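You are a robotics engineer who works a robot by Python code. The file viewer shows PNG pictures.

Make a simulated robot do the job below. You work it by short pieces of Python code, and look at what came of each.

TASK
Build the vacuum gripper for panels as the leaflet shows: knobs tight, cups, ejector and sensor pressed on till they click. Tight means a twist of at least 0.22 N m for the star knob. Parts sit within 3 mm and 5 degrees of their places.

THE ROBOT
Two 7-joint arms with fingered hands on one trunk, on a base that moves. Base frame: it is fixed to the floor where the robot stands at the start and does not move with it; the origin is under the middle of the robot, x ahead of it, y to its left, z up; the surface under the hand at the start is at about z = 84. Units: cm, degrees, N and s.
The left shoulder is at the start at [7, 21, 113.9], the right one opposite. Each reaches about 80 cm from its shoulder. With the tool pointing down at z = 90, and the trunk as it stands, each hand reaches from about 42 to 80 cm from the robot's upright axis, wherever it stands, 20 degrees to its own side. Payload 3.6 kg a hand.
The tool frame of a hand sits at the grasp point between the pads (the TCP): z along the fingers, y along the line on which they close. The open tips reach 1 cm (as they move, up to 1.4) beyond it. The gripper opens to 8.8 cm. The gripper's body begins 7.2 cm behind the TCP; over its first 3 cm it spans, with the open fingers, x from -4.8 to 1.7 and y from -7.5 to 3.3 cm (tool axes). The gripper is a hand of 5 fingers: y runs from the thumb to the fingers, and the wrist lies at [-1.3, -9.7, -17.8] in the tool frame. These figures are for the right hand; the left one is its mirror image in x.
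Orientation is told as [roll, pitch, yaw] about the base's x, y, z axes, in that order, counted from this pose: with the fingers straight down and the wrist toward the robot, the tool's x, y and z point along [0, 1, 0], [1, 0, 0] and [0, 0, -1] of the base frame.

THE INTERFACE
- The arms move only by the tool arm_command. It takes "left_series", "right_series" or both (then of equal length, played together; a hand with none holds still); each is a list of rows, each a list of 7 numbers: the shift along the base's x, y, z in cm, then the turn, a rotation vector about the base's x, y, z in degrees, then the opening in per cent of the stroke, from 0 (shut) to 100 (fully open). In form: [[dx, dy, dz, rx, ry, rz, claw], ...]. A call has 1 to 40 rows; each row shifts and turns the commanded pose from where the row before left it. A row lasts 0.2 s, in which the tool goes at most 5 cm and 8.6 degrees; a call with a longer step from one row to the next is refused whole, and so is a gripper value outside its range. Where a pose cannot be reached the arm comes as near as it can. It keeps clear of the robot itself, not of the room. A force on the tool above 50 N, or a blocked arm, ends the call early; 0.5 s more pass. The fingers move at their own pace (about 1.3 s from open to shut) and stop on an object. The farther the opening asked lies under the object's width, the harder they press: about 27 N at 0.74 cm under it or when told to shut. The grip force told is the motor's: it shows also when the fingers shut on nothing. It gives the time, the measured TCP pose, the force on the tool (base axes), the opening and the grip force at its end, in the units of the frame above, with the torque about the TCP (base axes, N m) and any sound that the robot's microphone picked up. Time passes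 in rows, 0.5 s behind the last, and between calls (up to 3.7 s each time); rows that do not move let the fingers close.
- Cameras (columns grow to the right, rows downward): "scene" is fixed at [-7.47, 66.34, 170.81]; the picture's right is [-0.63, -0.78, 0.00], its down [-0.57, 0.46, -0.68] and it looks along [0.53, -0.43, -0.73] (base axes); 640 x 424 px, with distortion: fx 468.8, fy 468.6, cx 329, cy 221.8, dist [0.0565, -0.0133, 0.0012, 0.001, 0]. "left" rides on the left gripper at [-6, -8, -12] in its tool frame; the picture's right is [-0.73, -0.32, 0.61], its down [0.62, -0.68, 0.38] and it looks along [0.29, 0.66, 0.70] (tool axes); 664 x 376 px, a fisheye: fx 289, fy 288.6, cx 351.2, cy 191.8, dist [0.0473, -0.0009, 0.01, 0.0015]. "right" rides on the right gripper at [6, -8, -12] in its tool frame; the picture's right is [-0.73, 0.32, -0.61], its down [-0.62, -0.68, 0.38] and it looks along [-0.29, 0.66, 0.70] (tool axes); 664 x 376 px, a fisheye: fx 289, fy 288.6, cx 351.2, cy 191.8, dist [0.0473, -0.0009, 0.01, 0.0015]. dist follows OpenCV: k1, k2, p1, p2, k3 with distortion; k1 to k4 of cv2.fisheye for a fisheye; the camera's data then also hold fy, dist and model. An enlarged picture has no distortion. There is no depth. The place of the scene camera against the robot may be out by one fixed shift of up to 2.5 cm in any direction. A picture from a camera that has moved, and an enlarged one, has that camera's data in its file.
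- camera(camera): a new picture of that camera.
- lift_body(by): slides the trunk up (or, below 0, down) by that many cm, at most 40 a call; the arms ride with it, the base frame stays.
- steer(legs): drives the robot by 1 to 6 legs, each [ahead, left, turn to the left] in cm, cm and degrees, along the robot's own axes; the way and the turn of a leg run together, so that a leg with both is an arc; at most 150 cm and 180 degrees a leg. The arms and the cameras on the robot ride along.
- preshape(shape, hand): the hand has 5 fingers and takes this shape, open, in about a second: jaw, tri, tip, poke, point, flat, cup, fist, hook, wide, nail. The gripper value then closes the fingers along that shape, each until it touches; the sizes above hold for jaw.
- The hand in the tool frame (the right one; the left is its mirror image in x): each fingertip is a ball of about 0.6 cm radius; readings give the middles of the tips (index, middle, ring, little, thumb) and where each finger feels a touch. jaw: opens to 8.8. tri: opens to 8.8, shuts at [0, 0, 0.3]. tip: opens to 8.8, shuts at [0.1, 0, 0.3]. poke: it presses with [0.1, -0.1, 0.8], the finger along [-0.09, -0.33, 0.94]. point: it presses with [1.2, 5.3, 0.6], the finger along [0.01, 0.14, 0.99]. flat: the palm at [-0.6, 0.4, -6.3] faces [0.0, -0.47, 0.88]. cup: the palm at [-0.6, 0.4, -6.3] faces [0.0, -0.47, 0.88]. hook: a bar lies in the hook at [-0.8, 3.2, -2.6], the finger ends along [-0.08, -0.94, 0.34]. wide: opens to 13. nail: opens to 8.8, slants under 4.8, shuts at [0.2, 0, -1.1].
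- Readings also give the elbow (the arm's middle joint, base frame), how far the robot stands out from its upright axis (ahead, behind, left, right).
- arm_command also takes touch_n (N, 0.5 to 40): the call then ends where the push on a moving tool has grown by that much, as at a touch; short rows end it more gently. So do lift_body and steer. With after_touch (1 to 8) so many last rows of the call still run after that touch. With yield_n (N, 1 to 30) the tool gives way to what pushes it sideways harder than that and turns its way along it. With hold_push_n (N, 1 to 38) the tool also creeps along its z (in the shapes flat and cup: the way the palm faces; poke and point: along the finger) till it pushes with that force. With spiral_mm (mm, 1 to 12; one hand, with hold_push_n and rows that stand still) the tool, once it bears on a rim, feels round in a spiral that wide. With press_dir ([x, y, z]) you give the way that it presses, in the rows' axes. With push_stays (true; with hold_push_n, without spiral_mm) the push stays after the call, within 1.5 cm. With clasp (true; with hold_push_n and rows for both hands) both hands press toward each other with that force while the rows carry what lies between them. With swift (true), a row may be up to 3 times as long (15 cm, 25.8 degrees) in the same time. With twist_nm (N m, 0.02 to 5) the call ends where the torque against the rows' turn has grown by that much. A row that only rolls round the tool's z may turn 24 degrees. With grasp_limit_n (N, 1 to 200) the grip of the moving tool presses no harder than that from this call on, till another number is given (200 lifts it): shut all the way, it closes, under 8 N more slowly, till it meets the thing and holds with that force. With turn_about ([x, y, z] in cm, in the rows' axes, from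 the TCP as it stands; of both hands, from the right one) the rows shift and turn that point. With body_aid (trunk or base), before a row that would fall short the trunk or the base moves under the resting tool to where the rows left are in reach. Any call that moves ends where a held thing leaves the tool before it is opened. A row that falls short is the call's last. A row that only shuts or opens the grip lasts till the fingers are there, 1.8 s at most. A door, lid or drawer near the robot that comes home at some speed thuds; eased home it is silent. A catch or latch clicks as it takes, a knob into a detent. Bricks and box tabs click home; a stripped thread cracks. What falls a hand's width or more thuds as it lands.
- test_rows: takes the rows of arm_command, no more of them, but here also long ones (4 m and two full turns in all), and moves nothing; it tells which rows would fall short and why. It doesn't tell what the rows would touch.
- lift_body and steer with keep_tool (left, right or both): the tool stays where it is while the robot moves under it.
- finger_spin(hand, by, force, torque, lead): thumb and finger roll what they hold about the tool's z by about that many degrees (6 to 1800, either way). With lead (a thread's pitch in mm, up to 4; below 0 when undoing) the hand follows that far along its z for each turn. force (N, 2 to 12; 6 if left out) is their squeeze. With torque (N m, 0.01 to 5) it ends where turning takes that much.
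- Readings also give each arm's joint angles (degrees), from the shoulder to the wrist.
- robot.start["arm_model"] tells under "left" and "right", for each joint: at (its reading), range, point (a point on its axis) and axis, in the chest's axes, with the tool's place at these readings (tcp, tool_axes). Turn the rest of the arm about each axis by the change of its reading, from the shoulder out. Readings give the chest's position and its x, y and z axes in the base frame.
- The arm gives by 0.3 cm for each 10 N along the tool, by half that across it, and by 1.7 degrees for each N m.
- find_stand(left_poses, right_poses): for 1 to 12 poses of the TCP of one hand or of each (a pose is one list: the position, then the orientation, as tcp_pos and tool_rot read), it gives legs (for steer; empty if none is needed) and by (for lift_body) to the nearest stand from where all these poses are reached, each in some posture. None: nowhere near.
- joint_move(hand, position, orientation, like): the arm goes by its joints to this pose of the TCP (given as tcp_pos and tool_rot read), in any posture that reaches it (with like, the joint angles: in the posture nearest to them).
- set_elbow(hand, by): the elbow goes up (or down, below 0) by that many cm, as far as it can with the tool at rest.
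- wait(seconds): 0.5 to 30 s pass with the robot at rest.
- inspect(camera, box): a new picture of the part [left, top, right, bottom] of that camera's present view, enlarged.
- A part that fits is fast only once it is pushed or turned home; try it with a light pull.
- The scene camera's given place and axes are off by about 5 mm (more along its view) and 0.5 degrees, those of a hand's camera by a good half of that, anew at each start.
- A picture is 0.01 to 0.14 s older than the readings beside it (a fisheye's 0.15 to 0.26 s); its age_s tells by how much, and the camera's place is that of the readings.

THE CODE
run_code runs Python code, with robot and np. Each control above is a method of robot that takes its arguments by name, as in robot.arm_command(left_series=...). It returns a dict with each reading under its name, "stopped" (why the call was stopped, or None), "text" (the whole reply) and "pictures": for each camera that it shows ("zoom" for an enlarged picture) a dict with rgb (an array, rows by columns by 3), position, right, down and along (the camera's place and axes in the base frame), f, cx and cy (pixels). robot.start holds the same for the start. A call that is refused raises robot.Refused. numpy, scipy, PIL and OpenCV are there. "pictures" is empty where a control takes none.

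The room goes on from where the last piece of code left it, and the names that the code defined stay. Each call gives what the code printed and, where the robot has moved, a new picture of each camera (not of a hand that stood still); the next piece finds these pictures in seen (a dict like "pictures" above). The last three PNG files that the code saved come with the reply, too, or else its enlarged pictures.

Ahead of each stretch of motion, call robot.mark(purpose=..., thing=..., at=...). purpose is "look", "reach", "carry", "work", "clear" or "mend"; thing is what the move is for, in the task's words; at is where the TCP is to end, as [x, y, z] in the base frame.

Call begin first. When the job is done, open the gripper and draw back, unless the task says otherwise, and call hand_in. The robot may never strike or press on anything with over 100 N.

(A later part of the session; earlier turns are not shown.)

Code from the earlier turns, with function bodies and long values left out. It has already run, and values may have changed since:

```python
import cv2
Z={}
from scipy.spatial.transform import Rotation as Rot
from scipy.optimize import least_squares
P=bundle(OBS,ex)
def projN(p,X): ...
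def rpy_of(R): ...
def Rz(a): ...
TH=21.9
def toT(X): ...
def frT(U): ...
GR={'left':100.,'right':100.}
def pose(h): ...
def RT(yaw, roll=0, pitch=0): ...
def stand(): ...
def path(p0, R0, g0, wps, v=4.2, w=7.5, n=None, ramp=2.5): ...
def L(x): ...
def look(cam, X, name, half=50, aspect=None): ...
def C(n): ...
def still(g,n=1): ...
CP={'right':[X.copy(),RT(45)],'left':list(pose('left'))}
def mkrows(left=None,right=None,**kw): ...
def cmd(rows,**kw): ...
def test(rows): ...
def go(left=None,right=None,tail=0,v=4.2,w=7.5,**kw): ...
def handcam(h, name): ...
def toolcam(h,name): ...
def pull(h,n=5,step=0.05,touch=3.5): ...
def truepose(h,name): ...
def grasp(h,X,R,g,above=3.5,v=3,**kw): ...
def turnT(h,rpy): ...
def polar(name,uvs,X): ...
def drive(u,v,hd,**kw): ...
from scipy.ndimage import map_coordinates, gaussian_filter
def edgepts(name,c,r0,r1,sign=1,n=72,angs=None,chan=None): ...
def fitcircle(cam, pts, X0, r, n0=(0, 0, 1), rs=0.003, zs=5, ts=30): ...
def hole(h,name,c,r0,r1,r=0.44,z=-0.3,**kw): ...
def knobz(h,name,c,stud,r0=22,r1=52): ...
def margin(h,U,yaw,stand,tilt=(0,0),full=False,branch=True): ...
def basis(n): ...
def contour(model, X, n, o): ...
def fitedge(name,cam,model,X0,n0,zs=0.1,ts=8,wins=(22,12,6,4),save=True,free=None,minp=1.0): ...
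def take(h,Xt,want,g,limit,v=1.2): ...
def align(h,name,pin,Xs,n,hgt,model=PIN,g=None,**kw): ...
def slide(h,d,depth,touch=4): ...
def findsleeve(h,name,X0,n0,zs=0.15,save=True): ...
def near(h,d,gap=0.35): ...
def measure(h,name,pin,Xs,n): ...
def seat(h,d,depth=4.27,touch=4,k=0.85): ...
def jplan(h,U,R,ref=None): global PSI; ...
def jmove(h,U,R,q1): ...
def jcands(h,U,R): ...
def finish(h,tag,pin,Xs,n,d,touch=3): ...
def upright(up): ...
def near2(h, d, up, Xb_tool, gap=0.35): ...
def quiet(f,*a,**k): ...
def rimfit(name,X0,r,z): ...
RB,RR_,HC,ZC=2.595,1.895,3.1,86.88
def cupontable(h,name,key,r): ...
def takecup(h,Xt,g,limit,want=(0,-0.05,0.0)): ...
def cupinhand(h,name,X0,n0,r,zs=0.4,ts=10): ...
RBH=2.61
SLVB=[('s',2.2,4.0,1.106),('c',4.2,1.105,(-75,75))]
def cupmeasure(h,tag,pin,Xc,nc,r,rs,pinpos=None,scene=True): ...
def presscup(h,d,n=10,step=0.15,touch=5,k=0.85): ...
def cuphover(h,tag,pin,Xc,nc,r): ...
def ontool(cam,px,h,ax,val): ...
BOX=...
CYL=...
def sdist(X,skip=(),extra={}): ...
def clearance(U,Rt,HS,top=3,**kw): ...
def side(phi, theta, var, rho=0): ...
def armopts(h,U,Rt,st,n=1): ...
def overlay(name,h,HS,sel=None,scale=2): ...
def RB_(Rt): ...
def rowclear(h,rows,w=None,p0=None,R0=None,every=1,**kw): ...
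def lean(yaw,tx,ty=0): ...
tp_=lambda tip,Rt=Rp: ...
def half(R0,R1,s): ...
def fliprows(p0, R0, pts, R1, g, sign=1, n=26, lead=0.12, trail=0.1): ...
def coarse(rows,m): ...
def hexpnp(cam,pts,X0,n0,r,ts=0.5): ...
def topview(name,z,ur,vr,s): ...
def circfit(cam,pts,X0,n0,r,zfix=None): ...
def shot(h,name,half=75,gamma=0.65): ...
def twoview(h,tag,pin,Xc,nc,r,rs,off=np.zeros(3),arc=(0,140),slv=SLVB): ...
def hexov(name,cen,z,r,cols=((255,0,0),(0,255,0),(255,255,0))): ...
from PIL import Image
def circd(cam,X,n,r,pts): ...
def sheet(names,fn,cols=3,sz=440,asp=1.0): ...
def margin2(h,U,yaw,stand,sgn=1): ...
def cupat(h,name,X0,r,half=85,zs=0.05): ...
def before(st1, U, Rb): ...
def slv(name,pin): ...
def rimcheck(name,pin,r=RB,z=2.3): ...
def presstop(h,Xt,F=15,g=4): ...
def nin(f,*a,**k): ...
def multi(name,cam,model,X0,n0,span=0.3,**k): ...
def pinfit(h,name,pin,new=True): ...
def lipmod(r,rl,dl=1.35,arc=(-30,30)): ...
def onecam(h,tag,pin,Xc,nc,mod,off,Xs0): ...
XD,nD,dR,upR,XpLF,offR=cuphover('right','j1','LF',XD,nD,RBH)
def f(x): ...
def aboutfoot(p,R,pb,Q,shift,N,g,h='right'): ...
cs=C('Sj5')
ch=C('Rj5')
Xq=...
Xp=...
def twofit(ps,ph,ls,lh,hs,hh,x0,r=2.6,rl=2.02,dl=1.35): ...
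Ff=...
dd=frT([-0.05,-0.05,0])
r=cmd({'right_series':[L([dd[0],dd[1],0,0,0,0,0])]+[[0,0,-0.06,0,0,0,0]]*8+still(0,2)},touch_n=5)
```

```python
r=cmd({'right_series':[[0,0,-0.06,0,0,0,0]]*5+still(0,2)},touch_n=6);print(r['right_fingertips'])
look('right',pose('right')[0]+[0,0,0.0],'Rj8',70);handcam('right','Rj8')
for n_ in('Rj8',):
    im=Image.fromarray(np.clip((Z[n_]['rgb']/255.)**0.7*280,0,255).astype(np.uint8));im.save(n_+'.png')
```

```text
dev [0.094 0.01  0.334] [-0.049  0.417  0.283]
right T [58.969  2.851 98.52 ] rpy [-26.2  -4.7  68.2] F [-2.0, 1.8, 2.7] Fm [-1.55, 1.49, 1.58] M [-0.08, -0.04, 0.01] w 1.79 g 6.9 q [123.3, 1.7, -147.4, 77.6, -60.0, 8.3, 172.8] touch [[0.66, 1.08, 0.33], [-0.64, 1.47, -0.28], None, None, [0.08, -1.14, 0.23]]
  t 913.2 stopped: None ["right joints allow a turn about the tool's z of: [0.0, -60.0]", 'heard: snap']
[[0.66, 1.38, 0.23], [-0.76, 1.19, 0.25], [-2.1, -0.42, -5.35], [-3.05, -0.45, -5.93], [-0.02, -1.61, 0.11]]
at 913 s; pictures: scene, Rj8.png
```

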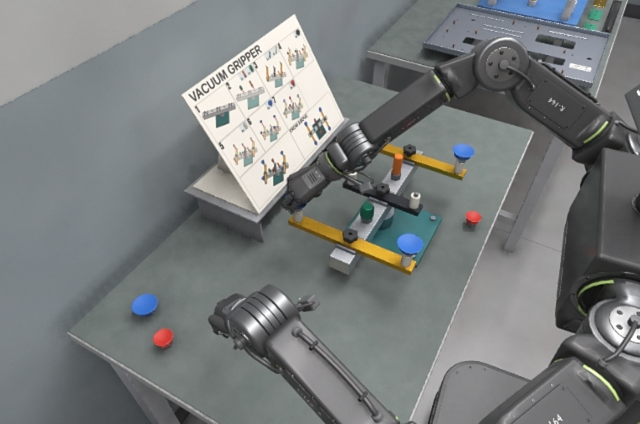

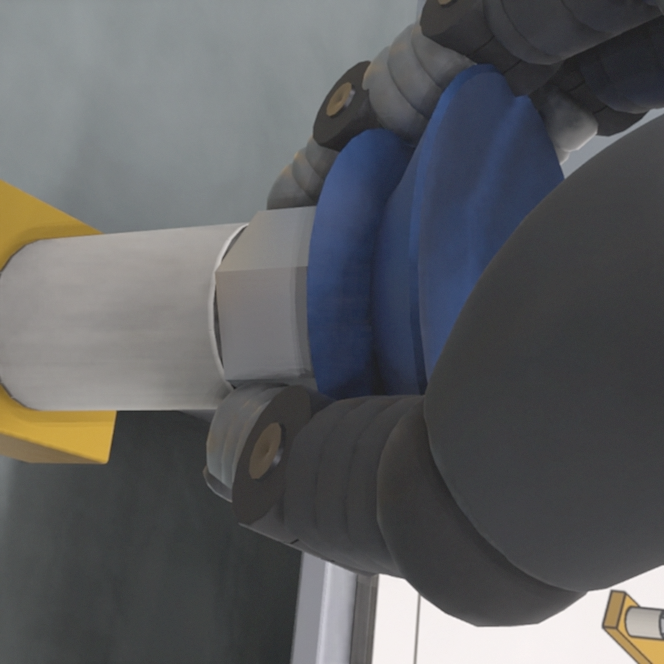

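```python
robot.mark(purpose='work',thing='blue cup',at=L(pose('right')[0]+[0,0,0.1]))
r=pull('right',n=14,step=0.06,touch=6);print(r['right_fingertips'])
look('right',pose('right')[0]+[0,0,0.0],'Rj9',70);handcam('right','Rj9')
Image.fromarray(np.clip((Z['Rj9']['rgb']/255.)**0.7*280,0,255).astype(np.uint8)).save('Rj9.png')
```

```text
resync [ 0.242  0.111 -0.539] [-0.237  0.312  0.312]
right T [59.14   2.955 98.57 ] rpy [-26.2  -4.5  68.3] F [-0.7, 0.7, -2.9] Fm None M [-0.12, -0.03, 0.02] w 1.84 g 6.8 q [123.4, 1.6, -147.3, 77.6, -59.8, 8.4, 172.6] touch [[0.58, 1.0, 0.31], [-0.65, 1.58, -0.43], None, None, [0.11, -1.23, 0.2]]
  t 915.9 stopped: stopped in row 11 (right hand): the force on the tool changed by as much as was asked; the commanded pose now lies on the row's line, as far along as the tool got ["right joints allow a turn about the tool's z of: [0.0, -60.0]", "stopped in row 11 (right hand): the force on the tool changed by as much as was asked; the commanded pose now lies on the row's line, as far along as the tool got"]
rose 0.05
[[0.66, 1.38, 0.23], [-0.62, 1.2, 0.23], [-2.1, -0.42, -5.35], [-3.05, -0.45, -5.93], [-0.02, -1.61, 0.11]]
at 916 s; pictures: scene, Rj9.png
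```

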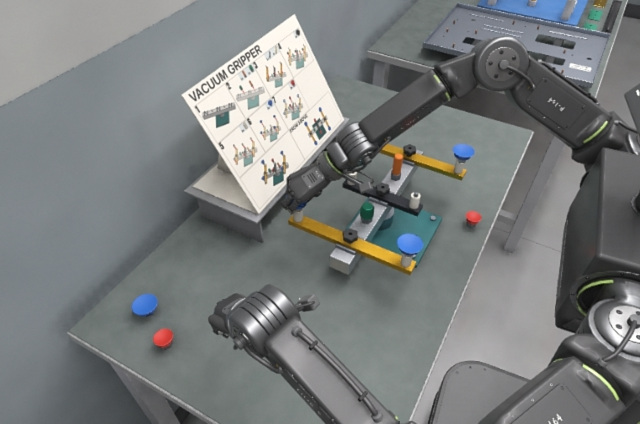

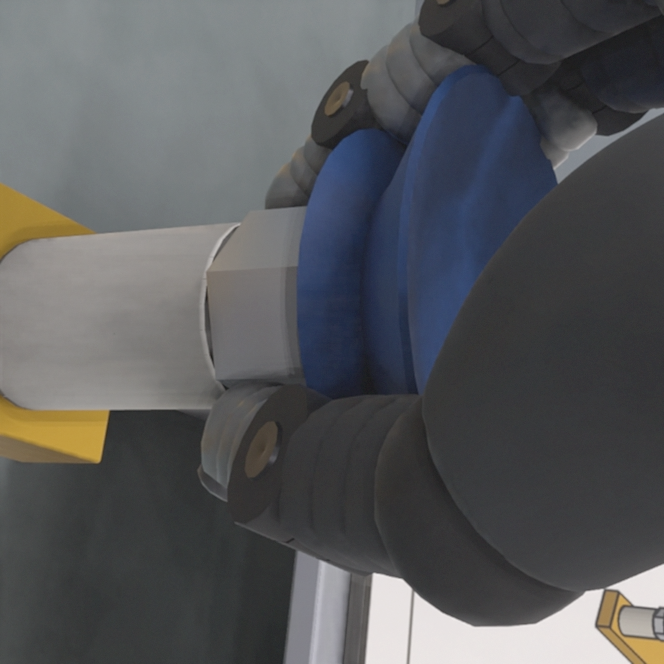

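```python
def best(h,U,st,ys,sg=-1):
    return max((margin2(h,U,y,st,sg)[0],y) for y in ys)
res=[]
for u in (-3,0,3,6,9,12):
  for v in (-20,-15,-10,-5,0,5):
    for hd in (-15,-5,5,15):
      st=(u,v,hd,114)
      a=best('left',[77.87,34.33,86.9],st,range(-60,41,20))
      if a[0]<12: continue
      b=best('left',[58.64,-31.24,101],st,range(-120,-19,20));c=best('left',[69.19,38.33,86.9],st,range(-60,41,20));d=best('left',[53.64,-14.25,101],st,range(-120,-19,20))
      e=max(best('right',[37.2,-14.01,101],st,range(20,141,20)),best('right',[37.2,-14.01,101],st,range(20,141,20),1))
      res.append((min(a[0],b[0],c[0],d[0]),st,a,b,c,d,e))
res.sort(key=lambda x:-x[0])
for x in res[:12]: print(x[1],[(float(a),b) for a,b in x[2:]])
print('right: redB, MN (normal | present wrist)')
for st in [(-7,-5,6,114),(-10,-12,0,114),(-14,-17,0,114),(-10,-17,-10,114),(-5,-12,-5,114),(-14,-10,-5,114)]:
    print(st,[(float(a),b) for a,b in (best('right',[24.52,-25.18,86.9],st,range(0,141,20)),best('right',[37.2,-14.01,101],st,range(0,141,20)),best('right',[24.52,-25.18,86.9],st,range(0,141,20),1),best('right',[37.2,-14.01,101],st,range(0,141,20),1))])
```

```text
(9, -10, -15, 114) [(37.3, 20), (37.5, -80), (47.0, 0), (31.7, -100), (23.9, 120)]
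(9, -5, -15, 114) [(41.2, 0), (30.3, -80), (48.2, 0), (35.5, -100), (21.2, 120)]
(12, -15, -5, 114) [(33.8, 20), (35.5, -80), (44.0, 0), (30.3, -100), (21.0, 140)]
(12, -5, -15, 114) [(42.0, -20), (31.5, -80), (49.1, -20), (30.3, -100), (18.6, 140)]
(6, -10, -15, 114) [(29.6, 40), (36.1, -80), (42.1, 0), (30.6, -80), (30.1, 120)]
(6, -5, -15, 114) [(37.2, 20), (29.1, -60), (43.4, 0), (34.9, -80), (24.5, 120)]
(9, -15, -15, 114) [(32.9, 40), (36.6, -60), (42.7, 0), (28.3, -100), (28.2, 120)]
(12, -10, -5, 114) [(38.1, 0), (27.2, -80), (41.8, 0), (34.4, -100), (15.8, 140)]
(9, -10, -5, 114) [(31.5, 20), (25.6, -60), (41.7, 0), (33.1, -80), (22.1, 140)]
(12, -10, -15, 114) [(44.2, 0), (38.2, -80), (49.4, 0), (25.5, -120), (20.7, 140)]
(3, -5, -15, 114) [(24.2, 20), (27.1, -60), (43.6, 0), (35.7, -60), (27.6, 100)]
(12, -15, -15, 114) [(40.8, 20), (35.9, -80), (49.4, 20), (22.8, -120), (25.0, 140)]
right: redB, MN (normal | present wrist)
(-7, -5, 6, 114) [(18.1, 140), (26.0, 100), (18.1, 140), (26.0, 100)]
(-10, -12, 0, 114) [(23.7, 120), (36.8, 80), (23.7, 120), (29.9, 100)]
(-14, -17, 0, 114) [(28.9, 120), (35.7, 60), (28.9, 120), (33.2, 40)]
(-10, -17, -10, 114) [(29.1, 120), (37.6, 60), (29.1, 120), (35.1, 40)]
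(-5, -12, -5, 114) [(22.2, 140), (32.2, 80), (22.2, 140), (33.2, 100)]
(-14, -10, -5, 114) [(30.6, 100), (36.7, 60), (30.6, 100), (31.5, 80)]
at 916 s; pictures: none, as the robot has not moved
```

```python
st1=(7,-9,-15)
pR,RR=CP['right'];pL,RL=CP['left']
XA=np.array([77.87,34.33,ZC+7.5]);Xb,Rb=before(st1,XA,RT(15));print(toT(Xb),rpy_of(Rz(-TH)@Rb))
back=-RR[:,2]
for yk in (90,80,70):
    rr=[[0,0,0,0,0,0,g] for g in (30,55,82,82)]
    wpR=[(pR+back*3,None,82),(pR+back*6+[0,0,1.5],None,82),(frT([46,-18,108]),RT(yk,-10),82),(frT([35,-43,107]),RT(yk),70)]
    rr+=path(pR,RR,82,wpR,v=4.0)
    rl=path(pL,RL,GR['left'],[(Xb,Rb,84)],v=4.0,n=len(rr))
    rows={'left_series':rl,'right_series':rr}
    if test(rows): break
print(yk,rowclear('right',rows,every=3))
robot.mark(purpose='clear',thing='blue cup',at=L(frT([35,-43,107])))
r=cmd(rows);print(toT(r['right_elbow']),toT(r['left_elbow']),r['stands out'])
look('scene',P['LF']+[0,0,0.6],'Sja',26);rimcheck('Sja','LF')
```

```text
[44.064 60.772 94.38 ] [ 0.   0.  35.8]
test: 22 ['right hand would fall short: row 19, 20, 21, 22 (row 19: joint 3, 6 at its end (1 is at the shoulder); short by 1.5 cm and 1.0 degrees; another posture of the arm reaches the last pose; with body_aid the robot looks for a place from which the rows are in reach)']
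test: 22 ['right hand would fall short: row 20, 21, 22 (row 20: joint 3, 6 at its end (1 is at the shoulder); short by 4.0 cm and 1.0 degrees; another posture of the arm reaches the last pose; with body_aid the robot looks for a place from which the rows are in reach)']
test: 22 ['right hand would fall short: row 20, 21, 22 (row 20: joint 6 at its end (1 is at the shoulder); short by 3.6 cm and 1.0 degrees; another posture of the arm reaches the last pose; with body_aid the robot looks for a place from which the rows are in reach)']
0 [59.1  3.  98.6] [(-0.14, 'LF', 'thumb'), (3.44, 'barL', 'thumb')]
3 [59.1  3.  98.6] [(2.1, 'LF', 'thumb'), (3.95, 'barL', 'thumb')]
6 [ 56.7   3.5 104.9] [(6.26, 'LF', 'thumb'), (7.01, 'shelf', 'little')]
9 [ 51.6  -5.6 107.5] [(9.29, 'MF', 'thumb'), (10.23, 'LF', 'index')]
12 [ 46.9 -16.  108. ] [(7.6, 'orange', 'thumb'), (9.8, 'MF', 'index')]
15 [ 42.2 -26.3 108. ] [(7.54, 'orange', 'index'), (8.65, 'RN', 'thumb')]
18 [ 37.7 -36.7 107.6] [(7.4, 'RN', 'index'), (12.61, 'barR', 'index')]
21 [ 35. -43. 107.] [(8.49, 'RN', 'index'), (13.82, 'barR', 'index')]
70 -0.14
resync [ 0.314 -1.023  0.87 ] [ 0.139  0.028 -2.7  ]
resync [2.328 5.986 0.59 ] [-0.047 -1.702 -0.199]
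left T [44.378 59.749 95.25 ] rpy [ 0.1 -0.1 33.1] F [1.0, 0.3, 0.8] Fm None M [0.0, -0.03, 0.02] w 7.46 g 0.0 q [79.3, 70.5, -76.0, 63.0, 71.4, -56.9, 23.0] touch None
right T [ 37.328 -37.014 107.59 ] rpy [-1.7  0.1 69.8] F [1.0, 0.5, -0.7] Fm None M [0.03, 0.05, -0.01] w 6.37 g 0.1 q [142.7, 89.1, -122.1, 107.2, -58.7, 81.2, 137.0] touch None
  t 921.8 stopped: None ['right hand out of reach, approached as far as the arm can: row 20 (row 20: joint 3, 6 at its end (1 is at the shoulder); short by 3.8 cm and 1.0 degrees)', "left joints allow a turn about the tool's z of: [40.0, -80.0]", "right joints allow a turn about the tool's z of: [30.0, 0.0]"]
[  8.417 -55.634 115.4  ] [  7.779  45.545 112.84 ] [63.2, 26.7, 64.8, 57.5]
LF rim-sleeve at the clicked height [-0.044  0.065  2.3  ] lean [ 0.088 -0.207]
at 922 s; pictures: scene, right, left, Sja.png
```

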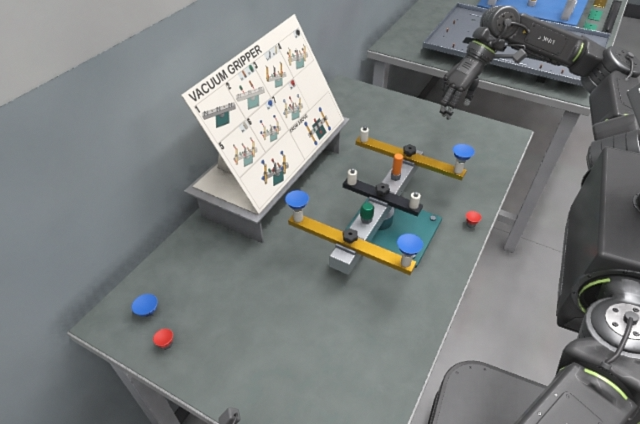

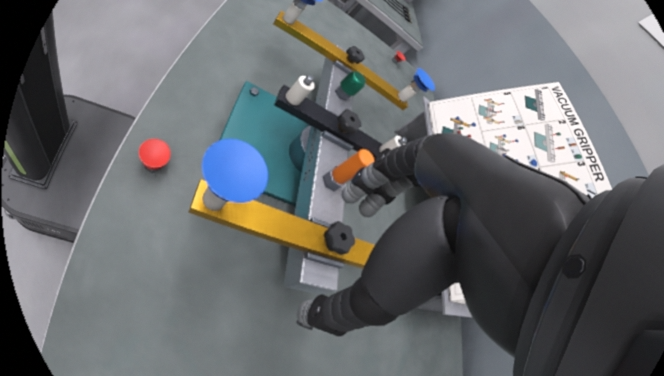

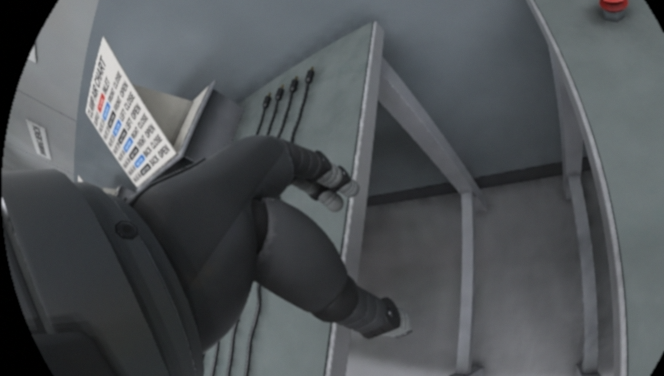

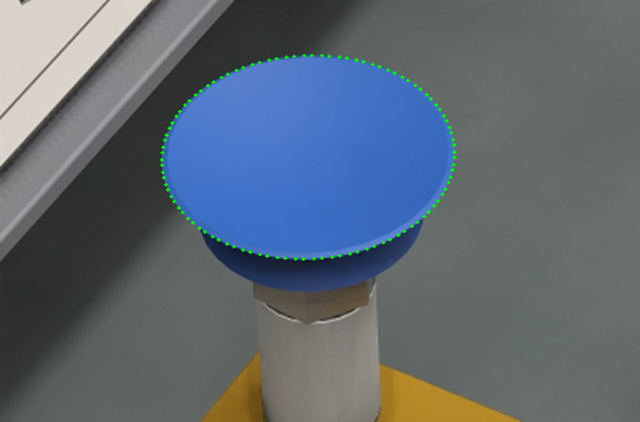

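```python
XA=P['blueA'].copy();XA[2]=ZC
robot.mark(purpose='reach',thing='blue cup',at=L(XA))
r=drive(*st1)
assert not r['stopped']
XtA=cupat('left','Lk1',XA,RBH,half=55,zs=0.03)
```

```text
left T [78.137 32.598 95.03 ] rpy [ 0.1 -0.1 11.8] F [0.7, 0.1, 0.7] Fm None M [0.02, -0.01, -0.01] w 7.46 g 0.0 q [79.3, 70.5, -76.0, 63.0, 71.5, -56.9, 22.9] touch None
right T [ 36.596 -55.376 107.55 ] rpy [-1.6  0.1 48.7] F [-0.3, -1.2, -0.2] Fm None M [-0.02, 0.03, -0.02] w 6.37 g 0.1 q [142.7, 89.1, -122.1, 107.2, -58.7, 81.1, 137.0] touch None
  t 923.7 stopped: None []
stand (np.float64(7.1), np.float64(-9.5), -15.1, 113.99)
Lk1 top [59.669 60.675 86.804] tilt [ 0.272 -0.096] inliers 87 / 102 
rim [77.994 34.041 86.804] lean [ 0.217 -0.19 ] in tool [1.404 0.297 8.316]
at 924 s; pictures: scene, right, left, Lk1.png
```

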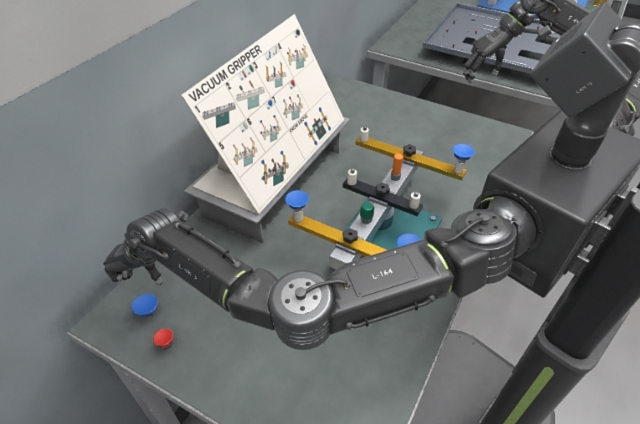

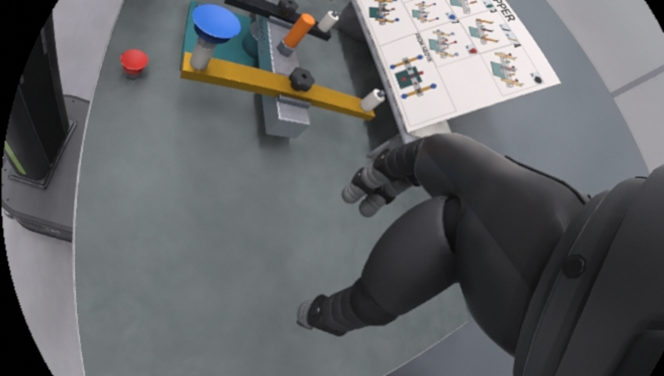

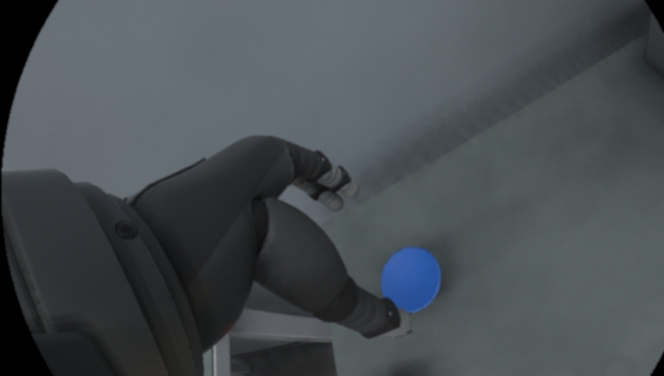

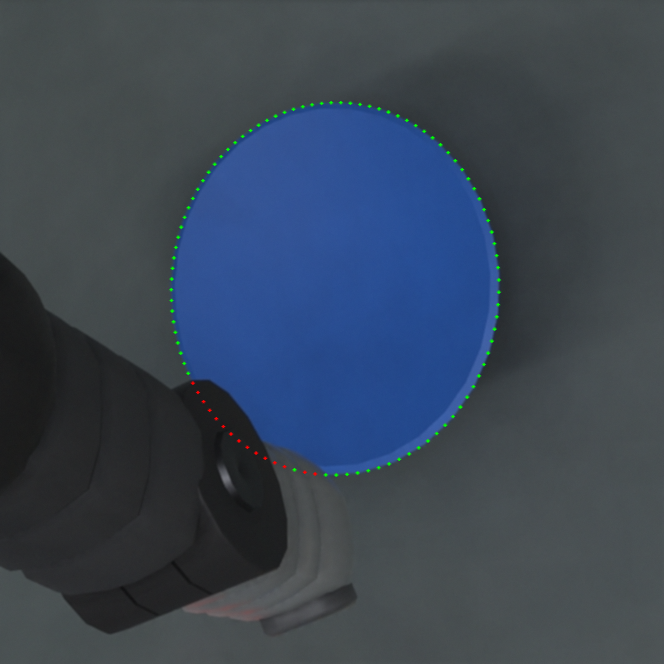

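```python
p,R=CP['left'];d=R@(XtA-[0,-0.1,2.8])
go(left=[(p+d*[1,1,0.6],None,80),(p+d,None,78)],v=2.5,tail=1)
XtA=cupat('left','Lk2',frT([77.95,34.1,ZC]),RBH,half=75,zs=0.05)
r=takecup('left',XtA,74,7,want=(0.03,-0.12,-0.03))
r=cmd({'left_series':still(0,3)});print(r['left_fingertips'])
shot('left','Lk3',85)
XA_,nA=cupinhand('left','Lk3',np.array([-0.1,-0.15,-0.25]),np.array([0,0,-1.]),RBH)
```

```text
test: 6 ['every row is in reach']
dev [-0.341 -0.059  0.223] [-0.083 -0.055 -0.   ]
left T [77.906 34.006 89.74 ] rpy [ 0.  -0.1 11.8] F [0.5, -1.0, -0.1] Fm None M [0.01, -0.02, 0.01] w 6.93 g 0.0 q [72.4, 69.5, -76.3, 58.9, 73.5, -49.0, 21.4] touch None
  t 925.1 stopped: None ["left joints allow a turn about the tool's z of: [40.0, -70.0]"]
Lk2 top [59.33  60.65  86.758] tilt [ 0.117 -0.067] inliers 83 / 102 
rim [77.67  34.144 86.758] lean [ 0.084 -0.106] in tool [ 0.293 -0.142  3.069]
move [-0.07   0.258 -3.099]
test: 8 ['every row is in reach']
dev [-0.205  0.158  0.146] [-0.062 -0.042 -0.   ]
left T [77.886 34.467 86.62 ] rpy [ 0.  -0.1 11.8] F [0.2, 0.4, 0.1] Fm [-0.01, 0.09, -0.05] M [0.02, -0.01, 0.0] w 3.87 g 6.7 q [68.6, 68.0, -76.3, 55.9, 74.6, -44.7, 20.4] touch [[-0.66, 2.04, -0.01], [0.75, 1.92, 0.22], None, None, [-0.12, -2.68, -0.49]]
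  t 928.5 stopped: None ["left joints allow a turn about the tool's z of: [30.0, -70.0]"]
[[-0.68, 2.37, 0.32], [0.79, 2.36, 0.26], [2.05, -0.61, -4.91], [3.03, -0.68, -5.32], [-0.02, -2.88, 0.29]]
dev [-0.153  0.118  0.119] [-0.047 -0.031 -0.   ]
left T [77.886 34.467 86.63 ] rpy [ 0.  -0.1 11.8] F [0.2, -0.2, 0.1] Fm [-0.09, -0.18, -0.24] M [-0.02, -0.01, 0.01] w 3.82 g 6.7 q [68.6, 68.0, -76.3, 55.9, 74.6, -44.7, 20.4] touch [[-0.78, 2.09, 0.07], [0.61, 1.94, 0.1], None, None, [-0.13, -2.66, -0.56]]
  t 929.3 stopped: None ["left joints allow a turn about the tool's z of: [30.0, -70.0]"]
[[-0.86, 2.28, 0.3], [0.67, 2.19, 0.24], [2.09, -0.61, -5.33], [2.94, -0.64, -5.8], [0.09, -2.76, 0.1]]
Lk3 top [-0.172 -0.273 -0.479] tilt [0.332 1.699] inliers 55 / 102 
cup foot in tool [-0.19  -0.365  2.62 ]
at 929 s; pictures: scene, left, Lk2.png, Lk3.png
```

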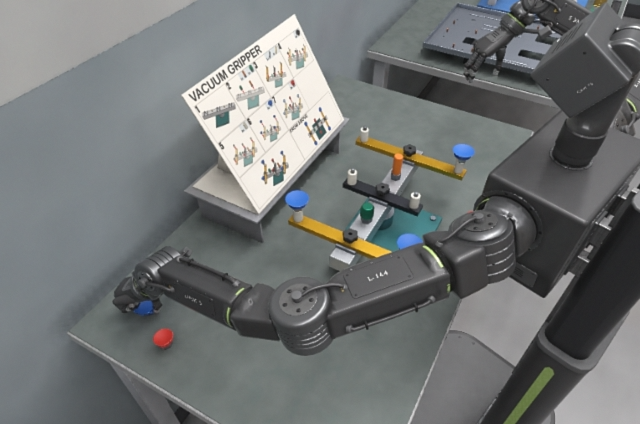

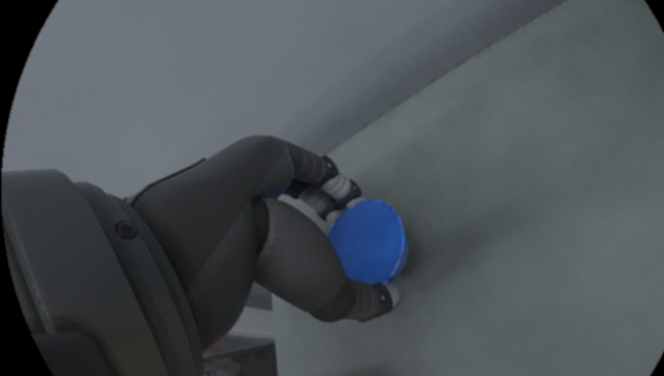

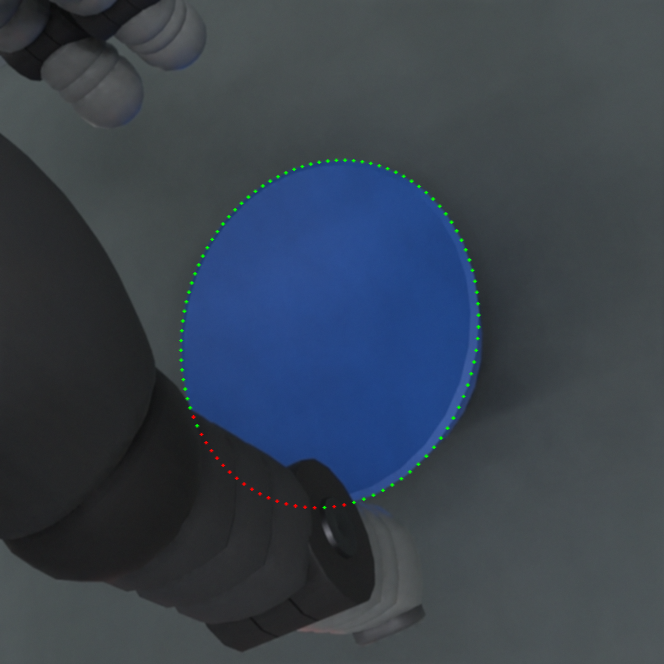

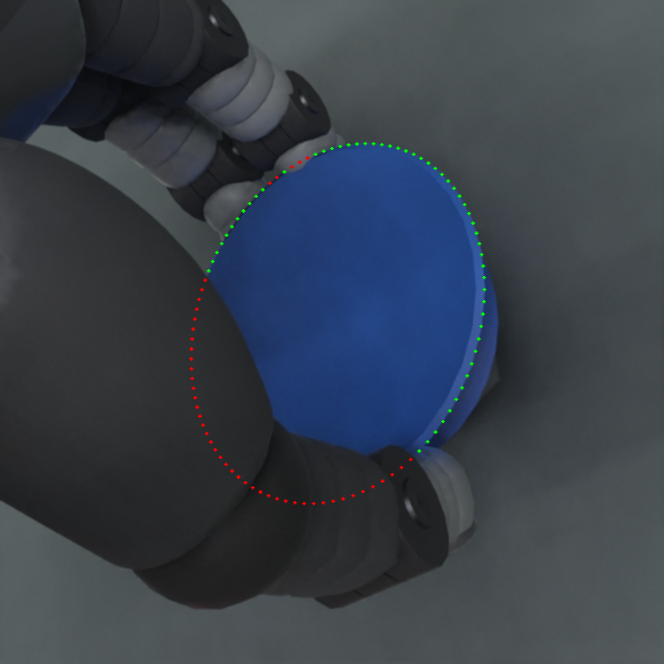

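```python
robot.mark(purpose='carry',thing='blue cup',at=L(P['RF']+[0,0,5.3]))
p=CP['left'][0];r=go(left=[(p+[0,0,3],None,None)],v=1.0,tail=2);print(r['left_fingertips'],toT(r['left_elbow']))
shot('left','Lk4',85)
XA_,nA=cupinhand('left','Lk4',XA_,nA,RBH)
print(CYL);print(BOX)
p,R=CP['left']
for y in (-55,-65,-75,-85):
    Rh=upright(RT(y)@nA)@RT(y);XL=P['RF']+[0,0,2.5+HC]-Rh@XA_
    wp=[(p+frT([-2.5,-0.5,7]),None,0),(frT([62,24,106]),RT(-10),0),(frT([54,2,108]),RT(-45),0),(XL+frT([-1.8,6,2.5]),Rh,0),(XL,Rh,0)]
    rows=mkrows(left=wp,v=3.6,w=6);rows['left_series']+=[[0,0,-1,0,0,0,0]]*4+[L([*frT([0.8,0,0]),0,0,0,0])]
    print(y,margin('left',[58.64,-31.24,100.5],y,stand(),full=True),end=' ');test(rows)
```

```text
test: 8 ['every row is in reach']
dev [ 0.028 -0.012 -0.011] [-0.035 -0.023  0.2  ]
left T [78.029 34.366 89.53 ] rpy [-0.  -0.1 12. ] F [-0.3, 0.9, -0.2] Fm [0.2, -0.07, -0.28] M [-0.01, 0.0, 0.0] w 3.81 g 6.9 q [71.4, 69.2, -75.0, 57.8, 73.7, -48.8, 20.1] touch [[-0.67, 2.08, 0.11], [0.53, 1.89, 0.02], None, None, [-0.13, -2.7, -0.55]]
  t 931.1 stopped: None ["left joints allow a turn about the tool's z of: [40.0, -70.0]"]
[[-0.86, 2.28, 0.3], [0.67, 2.19, 0.24], [2.12, -0.49, -5.41], [2.98, -0.6, -5.78], [0.09, -2.76, 0.1]] [ 39.065  32.376 110.66 ]
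Lk4 top [-0.171 -0.262 -0.476] tilt [0.462 1.764] inliers 58 / 102 
cup foot in tool [-0.196 -0.358  2.622]
{'LN': ((32.3, 2.87), 1.1, (94, 98.4)), 'MN': ((37.2, -14.0), 1.1, (94, 98.4)), 'LF': ((58.7, 2.7), 1.1, (94, 98.4)), 'MF': ((53.6, -14.25), 1.1, (94, 98.4)), 'RF': ((58.6, -31.2), 1.1, (94, 98.4)), 'RN': ((32.2, -31.1), 2.6, (94, 100.7)), 'knobL': ((45.5, 2.87), 2, (94, 96.4)), 'green': ((45.5, -5.6), 1.6, (92, 97.2)), 'orange': ((45.5, -22.5), 1.2, (92, 99.6)), 'redB': ((24.5, -25.2), 1.9, (83, 87)), 'blueB': ((52, 38.05), 2.6, (83, 87)), 'bolt': ((33.45, -7.08), 0.9, (84, 85.6))}
{'table': ((19.5, 91), (-72, 47), (75, 83.78)), 'beam': ((43.25, 47.9), (-36, 7.35), (87.95, 92.4)), 'barL': ((30.3, 60.7), (1.45, 4.35), (92.7, 94.12)), 'barM': ((35.2, 55.7), (-15.6, -12.6), (92.7, 94.12)), 'barR': ((30.3, 60.7), (-32.6, -29.7), (92.7, 94.12)), 'plate': ((31.3, 59.7), (-23.3, -4.9), (83, 85.0)), 'shelf': ((66, 91), (-37, 8.8), (83, 121)), 'floor': ((-200, 200), (-200, 200), (-5, 0)), 'legR': ((20.5, 27), (-70, -63), (0, 80)), 'legL': ((20.5, 27), (39, 46), (0, 80)), 'railR': ((24, 90), (-69, -64), (10, 24)), 'base': ((-40, 9), (-29, 14), (0, 20))}
-55 (np.float64(35.20086102754088), array([ 112.023,   12.729, -111.799,   87.658,   89.138,  -44.297,   40.419]), array([35.58 , 24.965, 10.481])) test: 32 ['every row is in reach']
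-65 (np.float64(35.5423338134201), array([ 107.142,   14.921, -106.043,   85.305,   93.705,  -45.458,   23.342]), array([36.134, 26.037,  8.223])) test: 32 ['every row is in reach']
-75 (np.float64(37.194552966174), array([ 106.867,   14.828, -106.676,   81.925,  105.203,  -43.805,    4.731]), array([36.188, 25.996,  8.054])) test: 32 ['every row is in reach']
-85 (np.float64(35.928909952631386), array([ 106.248,   14.022, -106.974,   77.552,  116.969,  -45.071,  -14.231]), array([36.342, 25.573,  7.742])) test: 32 ['every row is in reach']
at 931 s; pictures: scene, left, Lk4.png
```

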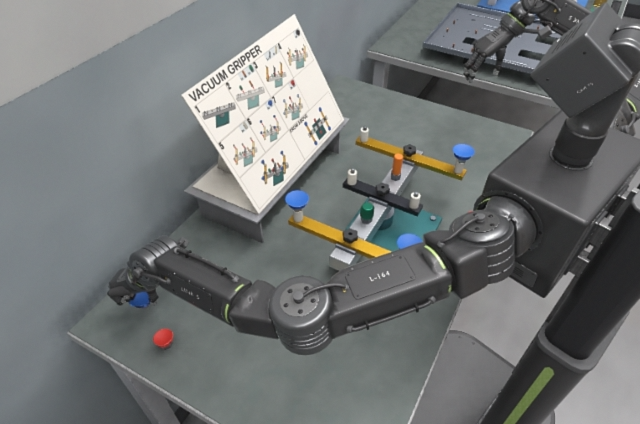

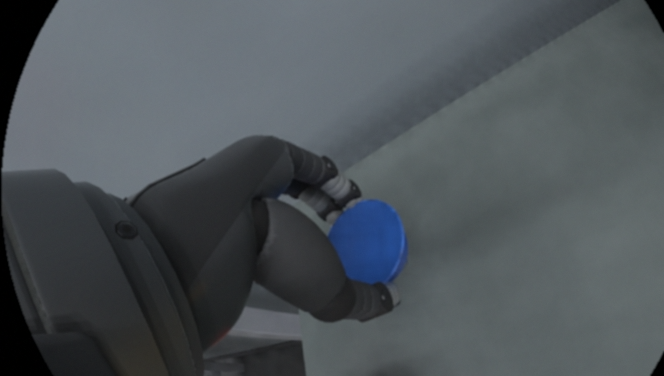

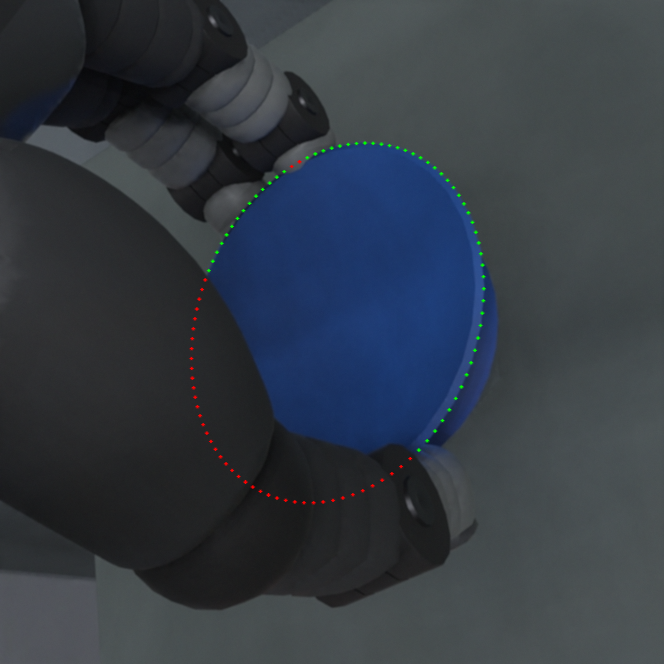

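```python
CYL['LN']=((32.3,2.87),2.6,(94,100.7));CYL['LF']=((58.7,2.8),2.6,(94,100.7));del CYL['blueB'];CYL['redA']=((69.2,38.3),1.9,(83,87))
y=-55
Rh=upright(RT(y)@nA)@RT(y);XL=P['RF']+[0,0,2.5+HC]-Rh@XA_
wp=[(p+frT([-2.5,-0.5,7]),None,0),(frT([62,24,106]),RT(-10),0),(frT([54,2,108]),RT(-40),0),(XL+frT([-1.8,6,2.5]),Rh,0),(XL,Rh,0)]
rows=mkrows(left=wp,v=3.6,w=6);rows['left_series']+=still(0,1);assert test(rows);c=rowclear('left',rows,w=4.2,every=4);print(c);assert c>1.5
r=cmd(rows);print(toT(r['left_elbow']),r['left_fingertips'])
def hover2(h,tag,pin,Xc,nc,mod):
    c=h[0].upper();Xp,Xs=pinfit(h,c+tag+'p',pin);nm=c+tag+'c'
    look(h,pose(h)[0]-[0,0,0.5],nm,70);handcam(h,nm);Xc,nc=multi(nm,toolcam(h,nm),mod,Xc,nc,span=0.12,zs=0.4,ts=10,wins=(8,5,4,3))
    pt,Rt=truepose(h,nm);up=Rt@nc;foot=pt+Rt@Xc-HC*up;print('foot',toT(foot),'lean',np.degrees(toT(up))[:2],'move',toT(Xp-foot));return Xc,nc,Xp-foot,up,Xp,Xp-Xs
XA_,nA,dL,upL,XpRF,offL=hover2('left','k5','RF',XA_,nA,lipmod(RBH,2.03))
look('right',P['RF']+[0,0,2],'Rk5',22);handcam('right','Rk5');Image.fromarray(Z['Rk5']['rgb']).save('Rk5.png')
```

```text
test: 28 ['every row is in reach']
0 [77.9 34.4 90.2] [(5.53, 'table', 'thumb'), (5.69, 'redA', 'thumb')]
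4 [ 71.6  32.3 100.4] [(13.28, 'redA', 'thumb'), (14.28, 'shelf', 'camera')]
8 [ 62.1  24.2 106. ] [(13.26, 'shelf', 'index'), (19.3, 'LF', 'index')]
12 [ 57.2  11.3 107.6] [(5.25, 'shelf', 'index'), (7.51, 'LF', 'index')]
16 [ 53.2  -2.  107.9] [(7.76, 'shelf', 'little'), (7.99, 'LF', 'index')]
20 [ 54.8 -15.8 107.2] [(6.15, 'shelf', 'little'), (7.8, 'MF', 'thumb')]
24 [ 58.1 -29.  104.7] [(2.8, 'shelf', 'little'), (5.58, 'RF', 'index')]
27 [ 58.9 -31.4 103.5] [(2.0, 'shelf', 'little'), (4.31, 'RF', 'thumb')]
2.0
dev [-0.23  -0.18   0.074] [-0.185  0.197  0.199]
left T [ 58.711 -31.545 103.6  ] rpy [  0.2  -1.7 -54.8] F [0.7, 0.2, 0.7] Fm None M [-0.03, -0.01, 0.0] w 3.75 g 7.1 q [97.6, 15.8, -87.1, 87.6, 74.6, -63.2, 37.0] touch [[-0.68, 2.19, 0.06], [0.55, 1.91, 0.1], None, None, [-0.03, -2.58, -0.62]]
  t 937.7 stopped: None ["left joints allow a turn about the tool's z of: [70.0, -80.0]"]
[ 49.163   6.61  118.4  ] [[-0.86, 2.28, 0.3], [0.67, 2.19, 0.24], [2.12, -0.49, -5.41], [2.98, -0.6, -5.78], [0.09, -2.76, 0.1]]
Lk5p top [65.948 -6.91  98.401] tilt [-0.127 -0.017] inliers 95 / 103 
Lk5p top [65.974 -6.961 98.404] tilt [ 0.008 -0.023] inliers 89 / 103 
sleeve [ 58.612 -31.009  98.401] pin [ 58.617 -31.066  98.404] known [ 58.639 -31.239  98.392]
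Lk5c top [-0.214 -0.287 -0.629] tilt [1.031 2.953] inliers 76 / 118 
foot [ 58.276 -31.444 101.096] lean [ 1.404 -0.723] move [ 0.341  0.378 -2.692]
at 938 s; pictures: scene, left, Lk5p.png, Lk5c.png, Rk5.png
```

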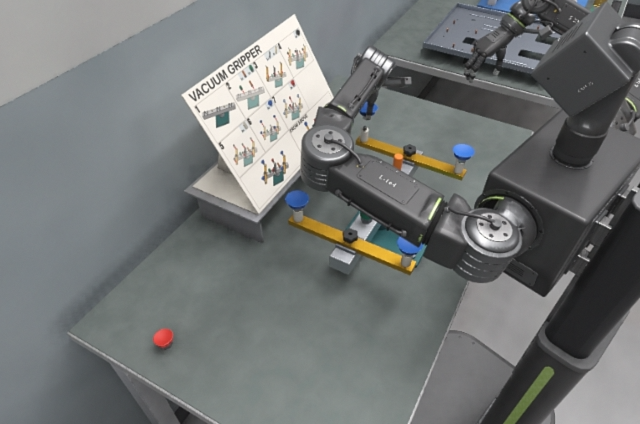

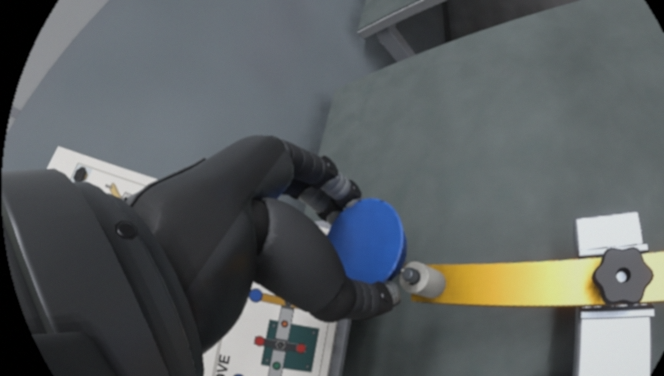

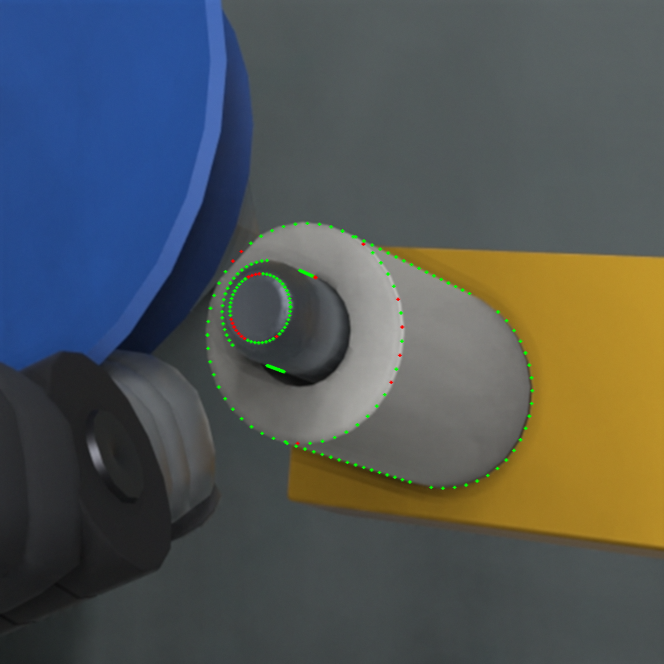

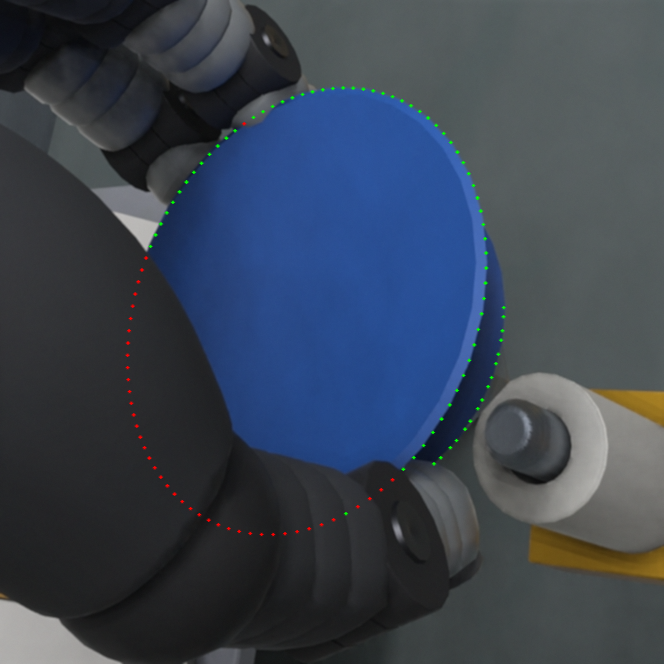

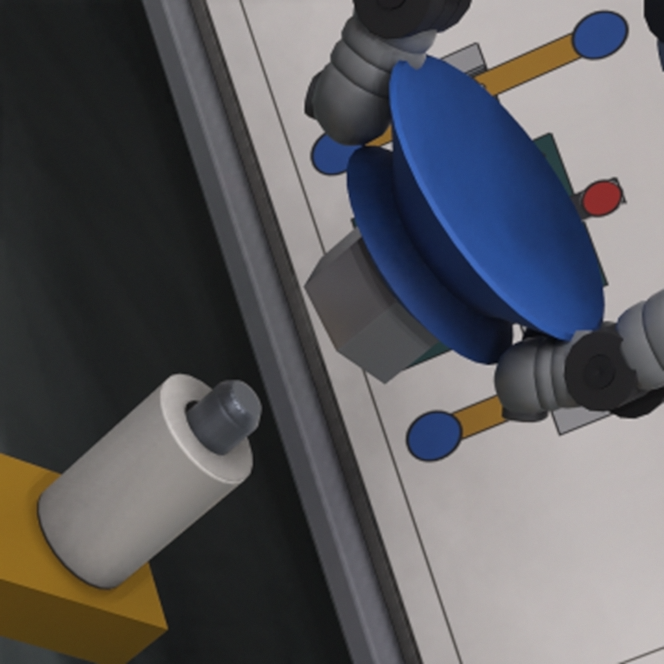

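```python
def jointfit(views,X0,n0,wins=(14,8,5,4,3)):
    # views: (name, model, sleeve-top-axis point in that view); X0: rim centre relative to it
    ims={v[0]:gaussian_filter(Z[v[0]]['rgb'].astype(float),(1.2,1.2,0)) for v in views};cams={v[0]:C(v[0]) for v in views};x=np.zeros(5)
    get=lambda x:(np.array(X0)+x[:3],Rot.from_rotvec([x[3],x[4],0],degrees=True).apply(n0))
    for w in wins:
        D=[];X,n=get(x)
        for nm,mm,Xs in views:
            cam=cams[nm];im=ims[nm];o=np.array(cam['position']);pts,tg,_=contour(mm,Xs+X,n,o);uv=projN(cam,pts);t2=projN(cam,pts+0.01*tg)-uv;t2/=np.linalg.norm(t2,axis=1)[:,None];nr=np.c_[-t2[:,1],t2[:,0]]
            s=np.arange(-w,w+0.01,0.25);S=uv[:,None]+s[None,:,None]*nr[:,None]
            g=np.sqrt(sum(gaussian_filter(np.gradient(map_coordinates(im[...,c],[S[...,1],S[...,0]],order=1,mode='nearest'),0.25,axis=1),(0,2))**2 for c in range(3)))
            i=(g*np.exp(-0.5*(s/w)**2)).argmax(1);pk=g[np.arange(len(g)),i];ok=(pk>1)&(i>0)&(i<len(s)-1)&(uv.min(1)>3)&(uv[:,0]<im.shape[1]-3)&(uv[:,1]<im.shape[0]-3);D.append((cam,o,mm,Xs,uv+s[i,None]*nr,nr,ok,nm))
        def f(x):
            X,n=get(x);c=max(w/5,1.0);e=np.concatenate([((projN(cam,contour(mm,Xs+X,n,o)[0])-tgt)*nr).sum(1)[ok] for cam,o,mm,Xs,tgt,nr,ok,_ in D])
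            return np.r_[np.sign(e)*np.sqrt(np.log1p((e/c)**2)),x[3:]/10]
        x=least_squares(f,x).x
    X,n=get(x);cnt=[]
    for cam,o,mm,Xs,tgt,nr,ok,nm in D:
        uv=projN(cam,contour(mm,Xs+X,n,o)[0]);good=ok&(np.abs(((uv-tgt)*nr).sum(1))<2);out=np.array(Image.open(nm+'.png'));cnt.append((int(good.sum()),len(good)))
        for q,gd in zip(uv,good): cv2.circle(out,tuple(np.round(q*16).astype(int).tolist()),18,(0,255,0) if gd else (255,0,0),-1,cv2.LINE_AA,4)
        Image.fromarray(out).save(nm+'.png')
    print('joint fit',cnt);return X,n
def sideview(cam,tag,pin,half):
    nm=cam[0].upper()+tag+'s';look(cam,P[pin]+[0,0,0.2],nm,half)
    if cam!='scene': handcam(cam,nm)
    Xs,_=quiet(multi,nm,C(nm),[('s',1.2,3.9,1.106),('c',0.88,1.1,(-70,70)),('c',4.2,1.105,(-75,75))],P[pin],(0,0,1),span=0.3,zs=0.05,ts=0.05,wins=(20,10,6,4));return nm,Xs
def both(h,other,half,tag,pin,Xc,nc,mod,mod2,off,Xs0):
    c=h[0].upper();nm=c+tag;look(h,pose(h)[0]-[0,0,1.8],nm,80);handcam(h,nm)
    Xc,nc=quiet(multi,nm,toolcam(h,nm),mod,Xc,nc,span=0.12,zs=0.4,ts=10,wins=(8,5,4,3))
    Xs,_=multi(nm,C(nm),SLVB,Xs0,(0,0,1),span=0.2,zs=0.01,ts=0.05,wins=(10,6,4))
    pt,Rt=truepose(h,nm);top=pt+Rt@Xc;up=Rt@nc;print('one camera: move',toT(Xs+off-(top-HC*up)),'lean',np.degrees(toT(up))[:2])
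    n2,X2=sideview(other,tag,pin,half)
    X,n=jointfit([(nm,mod,Xs),(n2,mod2,X2)],top-Xs,up);d=off-(X-HC*n);print('two cameras: move',toT(d),'lean',np.degrees(toT(n))[:2]);return Rt.T@(Xs+X-pt),Rt.T@n,d,n
p=CP['left'][0];tgt=p+dL*[0.85,0.85,1]+[0,0,0.55]
go(left=[(p+(tgt-p)*[1,1,.55],None,None),(tgt,None,None)],v=0.8,tail=1)
XA_,nA,dL,upL=both('left','right',22,'k6','RF',XA_,nA,lipmod(RBH,2.03),lipmod(RB,2.02,arc=(-80,80)),offL,XpRF)
```

```text
test: 7 ['every row is in reach']
dev [ 0.053 -0.006  0.178] [-0.139  0.148  0.149]
left T [ 59.226 -31.095 101.58 ] rpy [  0.2  -1.7 -54.8] F [-0.2, 0.1, 0.1] Fm None M [0.01, -0.01, -0.01] w 3.72 g 6.9 q [95.3, 16.7, -88.0, 88.1, 72.6, -61.5, 36.9] touch [[-0.71, 2.05, 0.01], [0.67, 1.88, 0.14], None, None, [0.05, -2.53, -0.61]]
  t 939.3 stopped: None ["left joints allow a turn about the tool's z of: [70.0, -90.0]"]
Lk6 top [65.909 -7.002 98.404] tilt [-0.004  0.013] inliers 53 / 53 
one camera: move [-0.348 -0.151 -0.624] lean [ 1.319 -0.837]
joint fit [(61, 118), (99, 146)]
two cameras: move [-0.485 -0.207 -0.62 ] lean [-0.438 -2.21 ]
at 939 s; pictures: scene, left, Lk6.png, Rk6s.png
```

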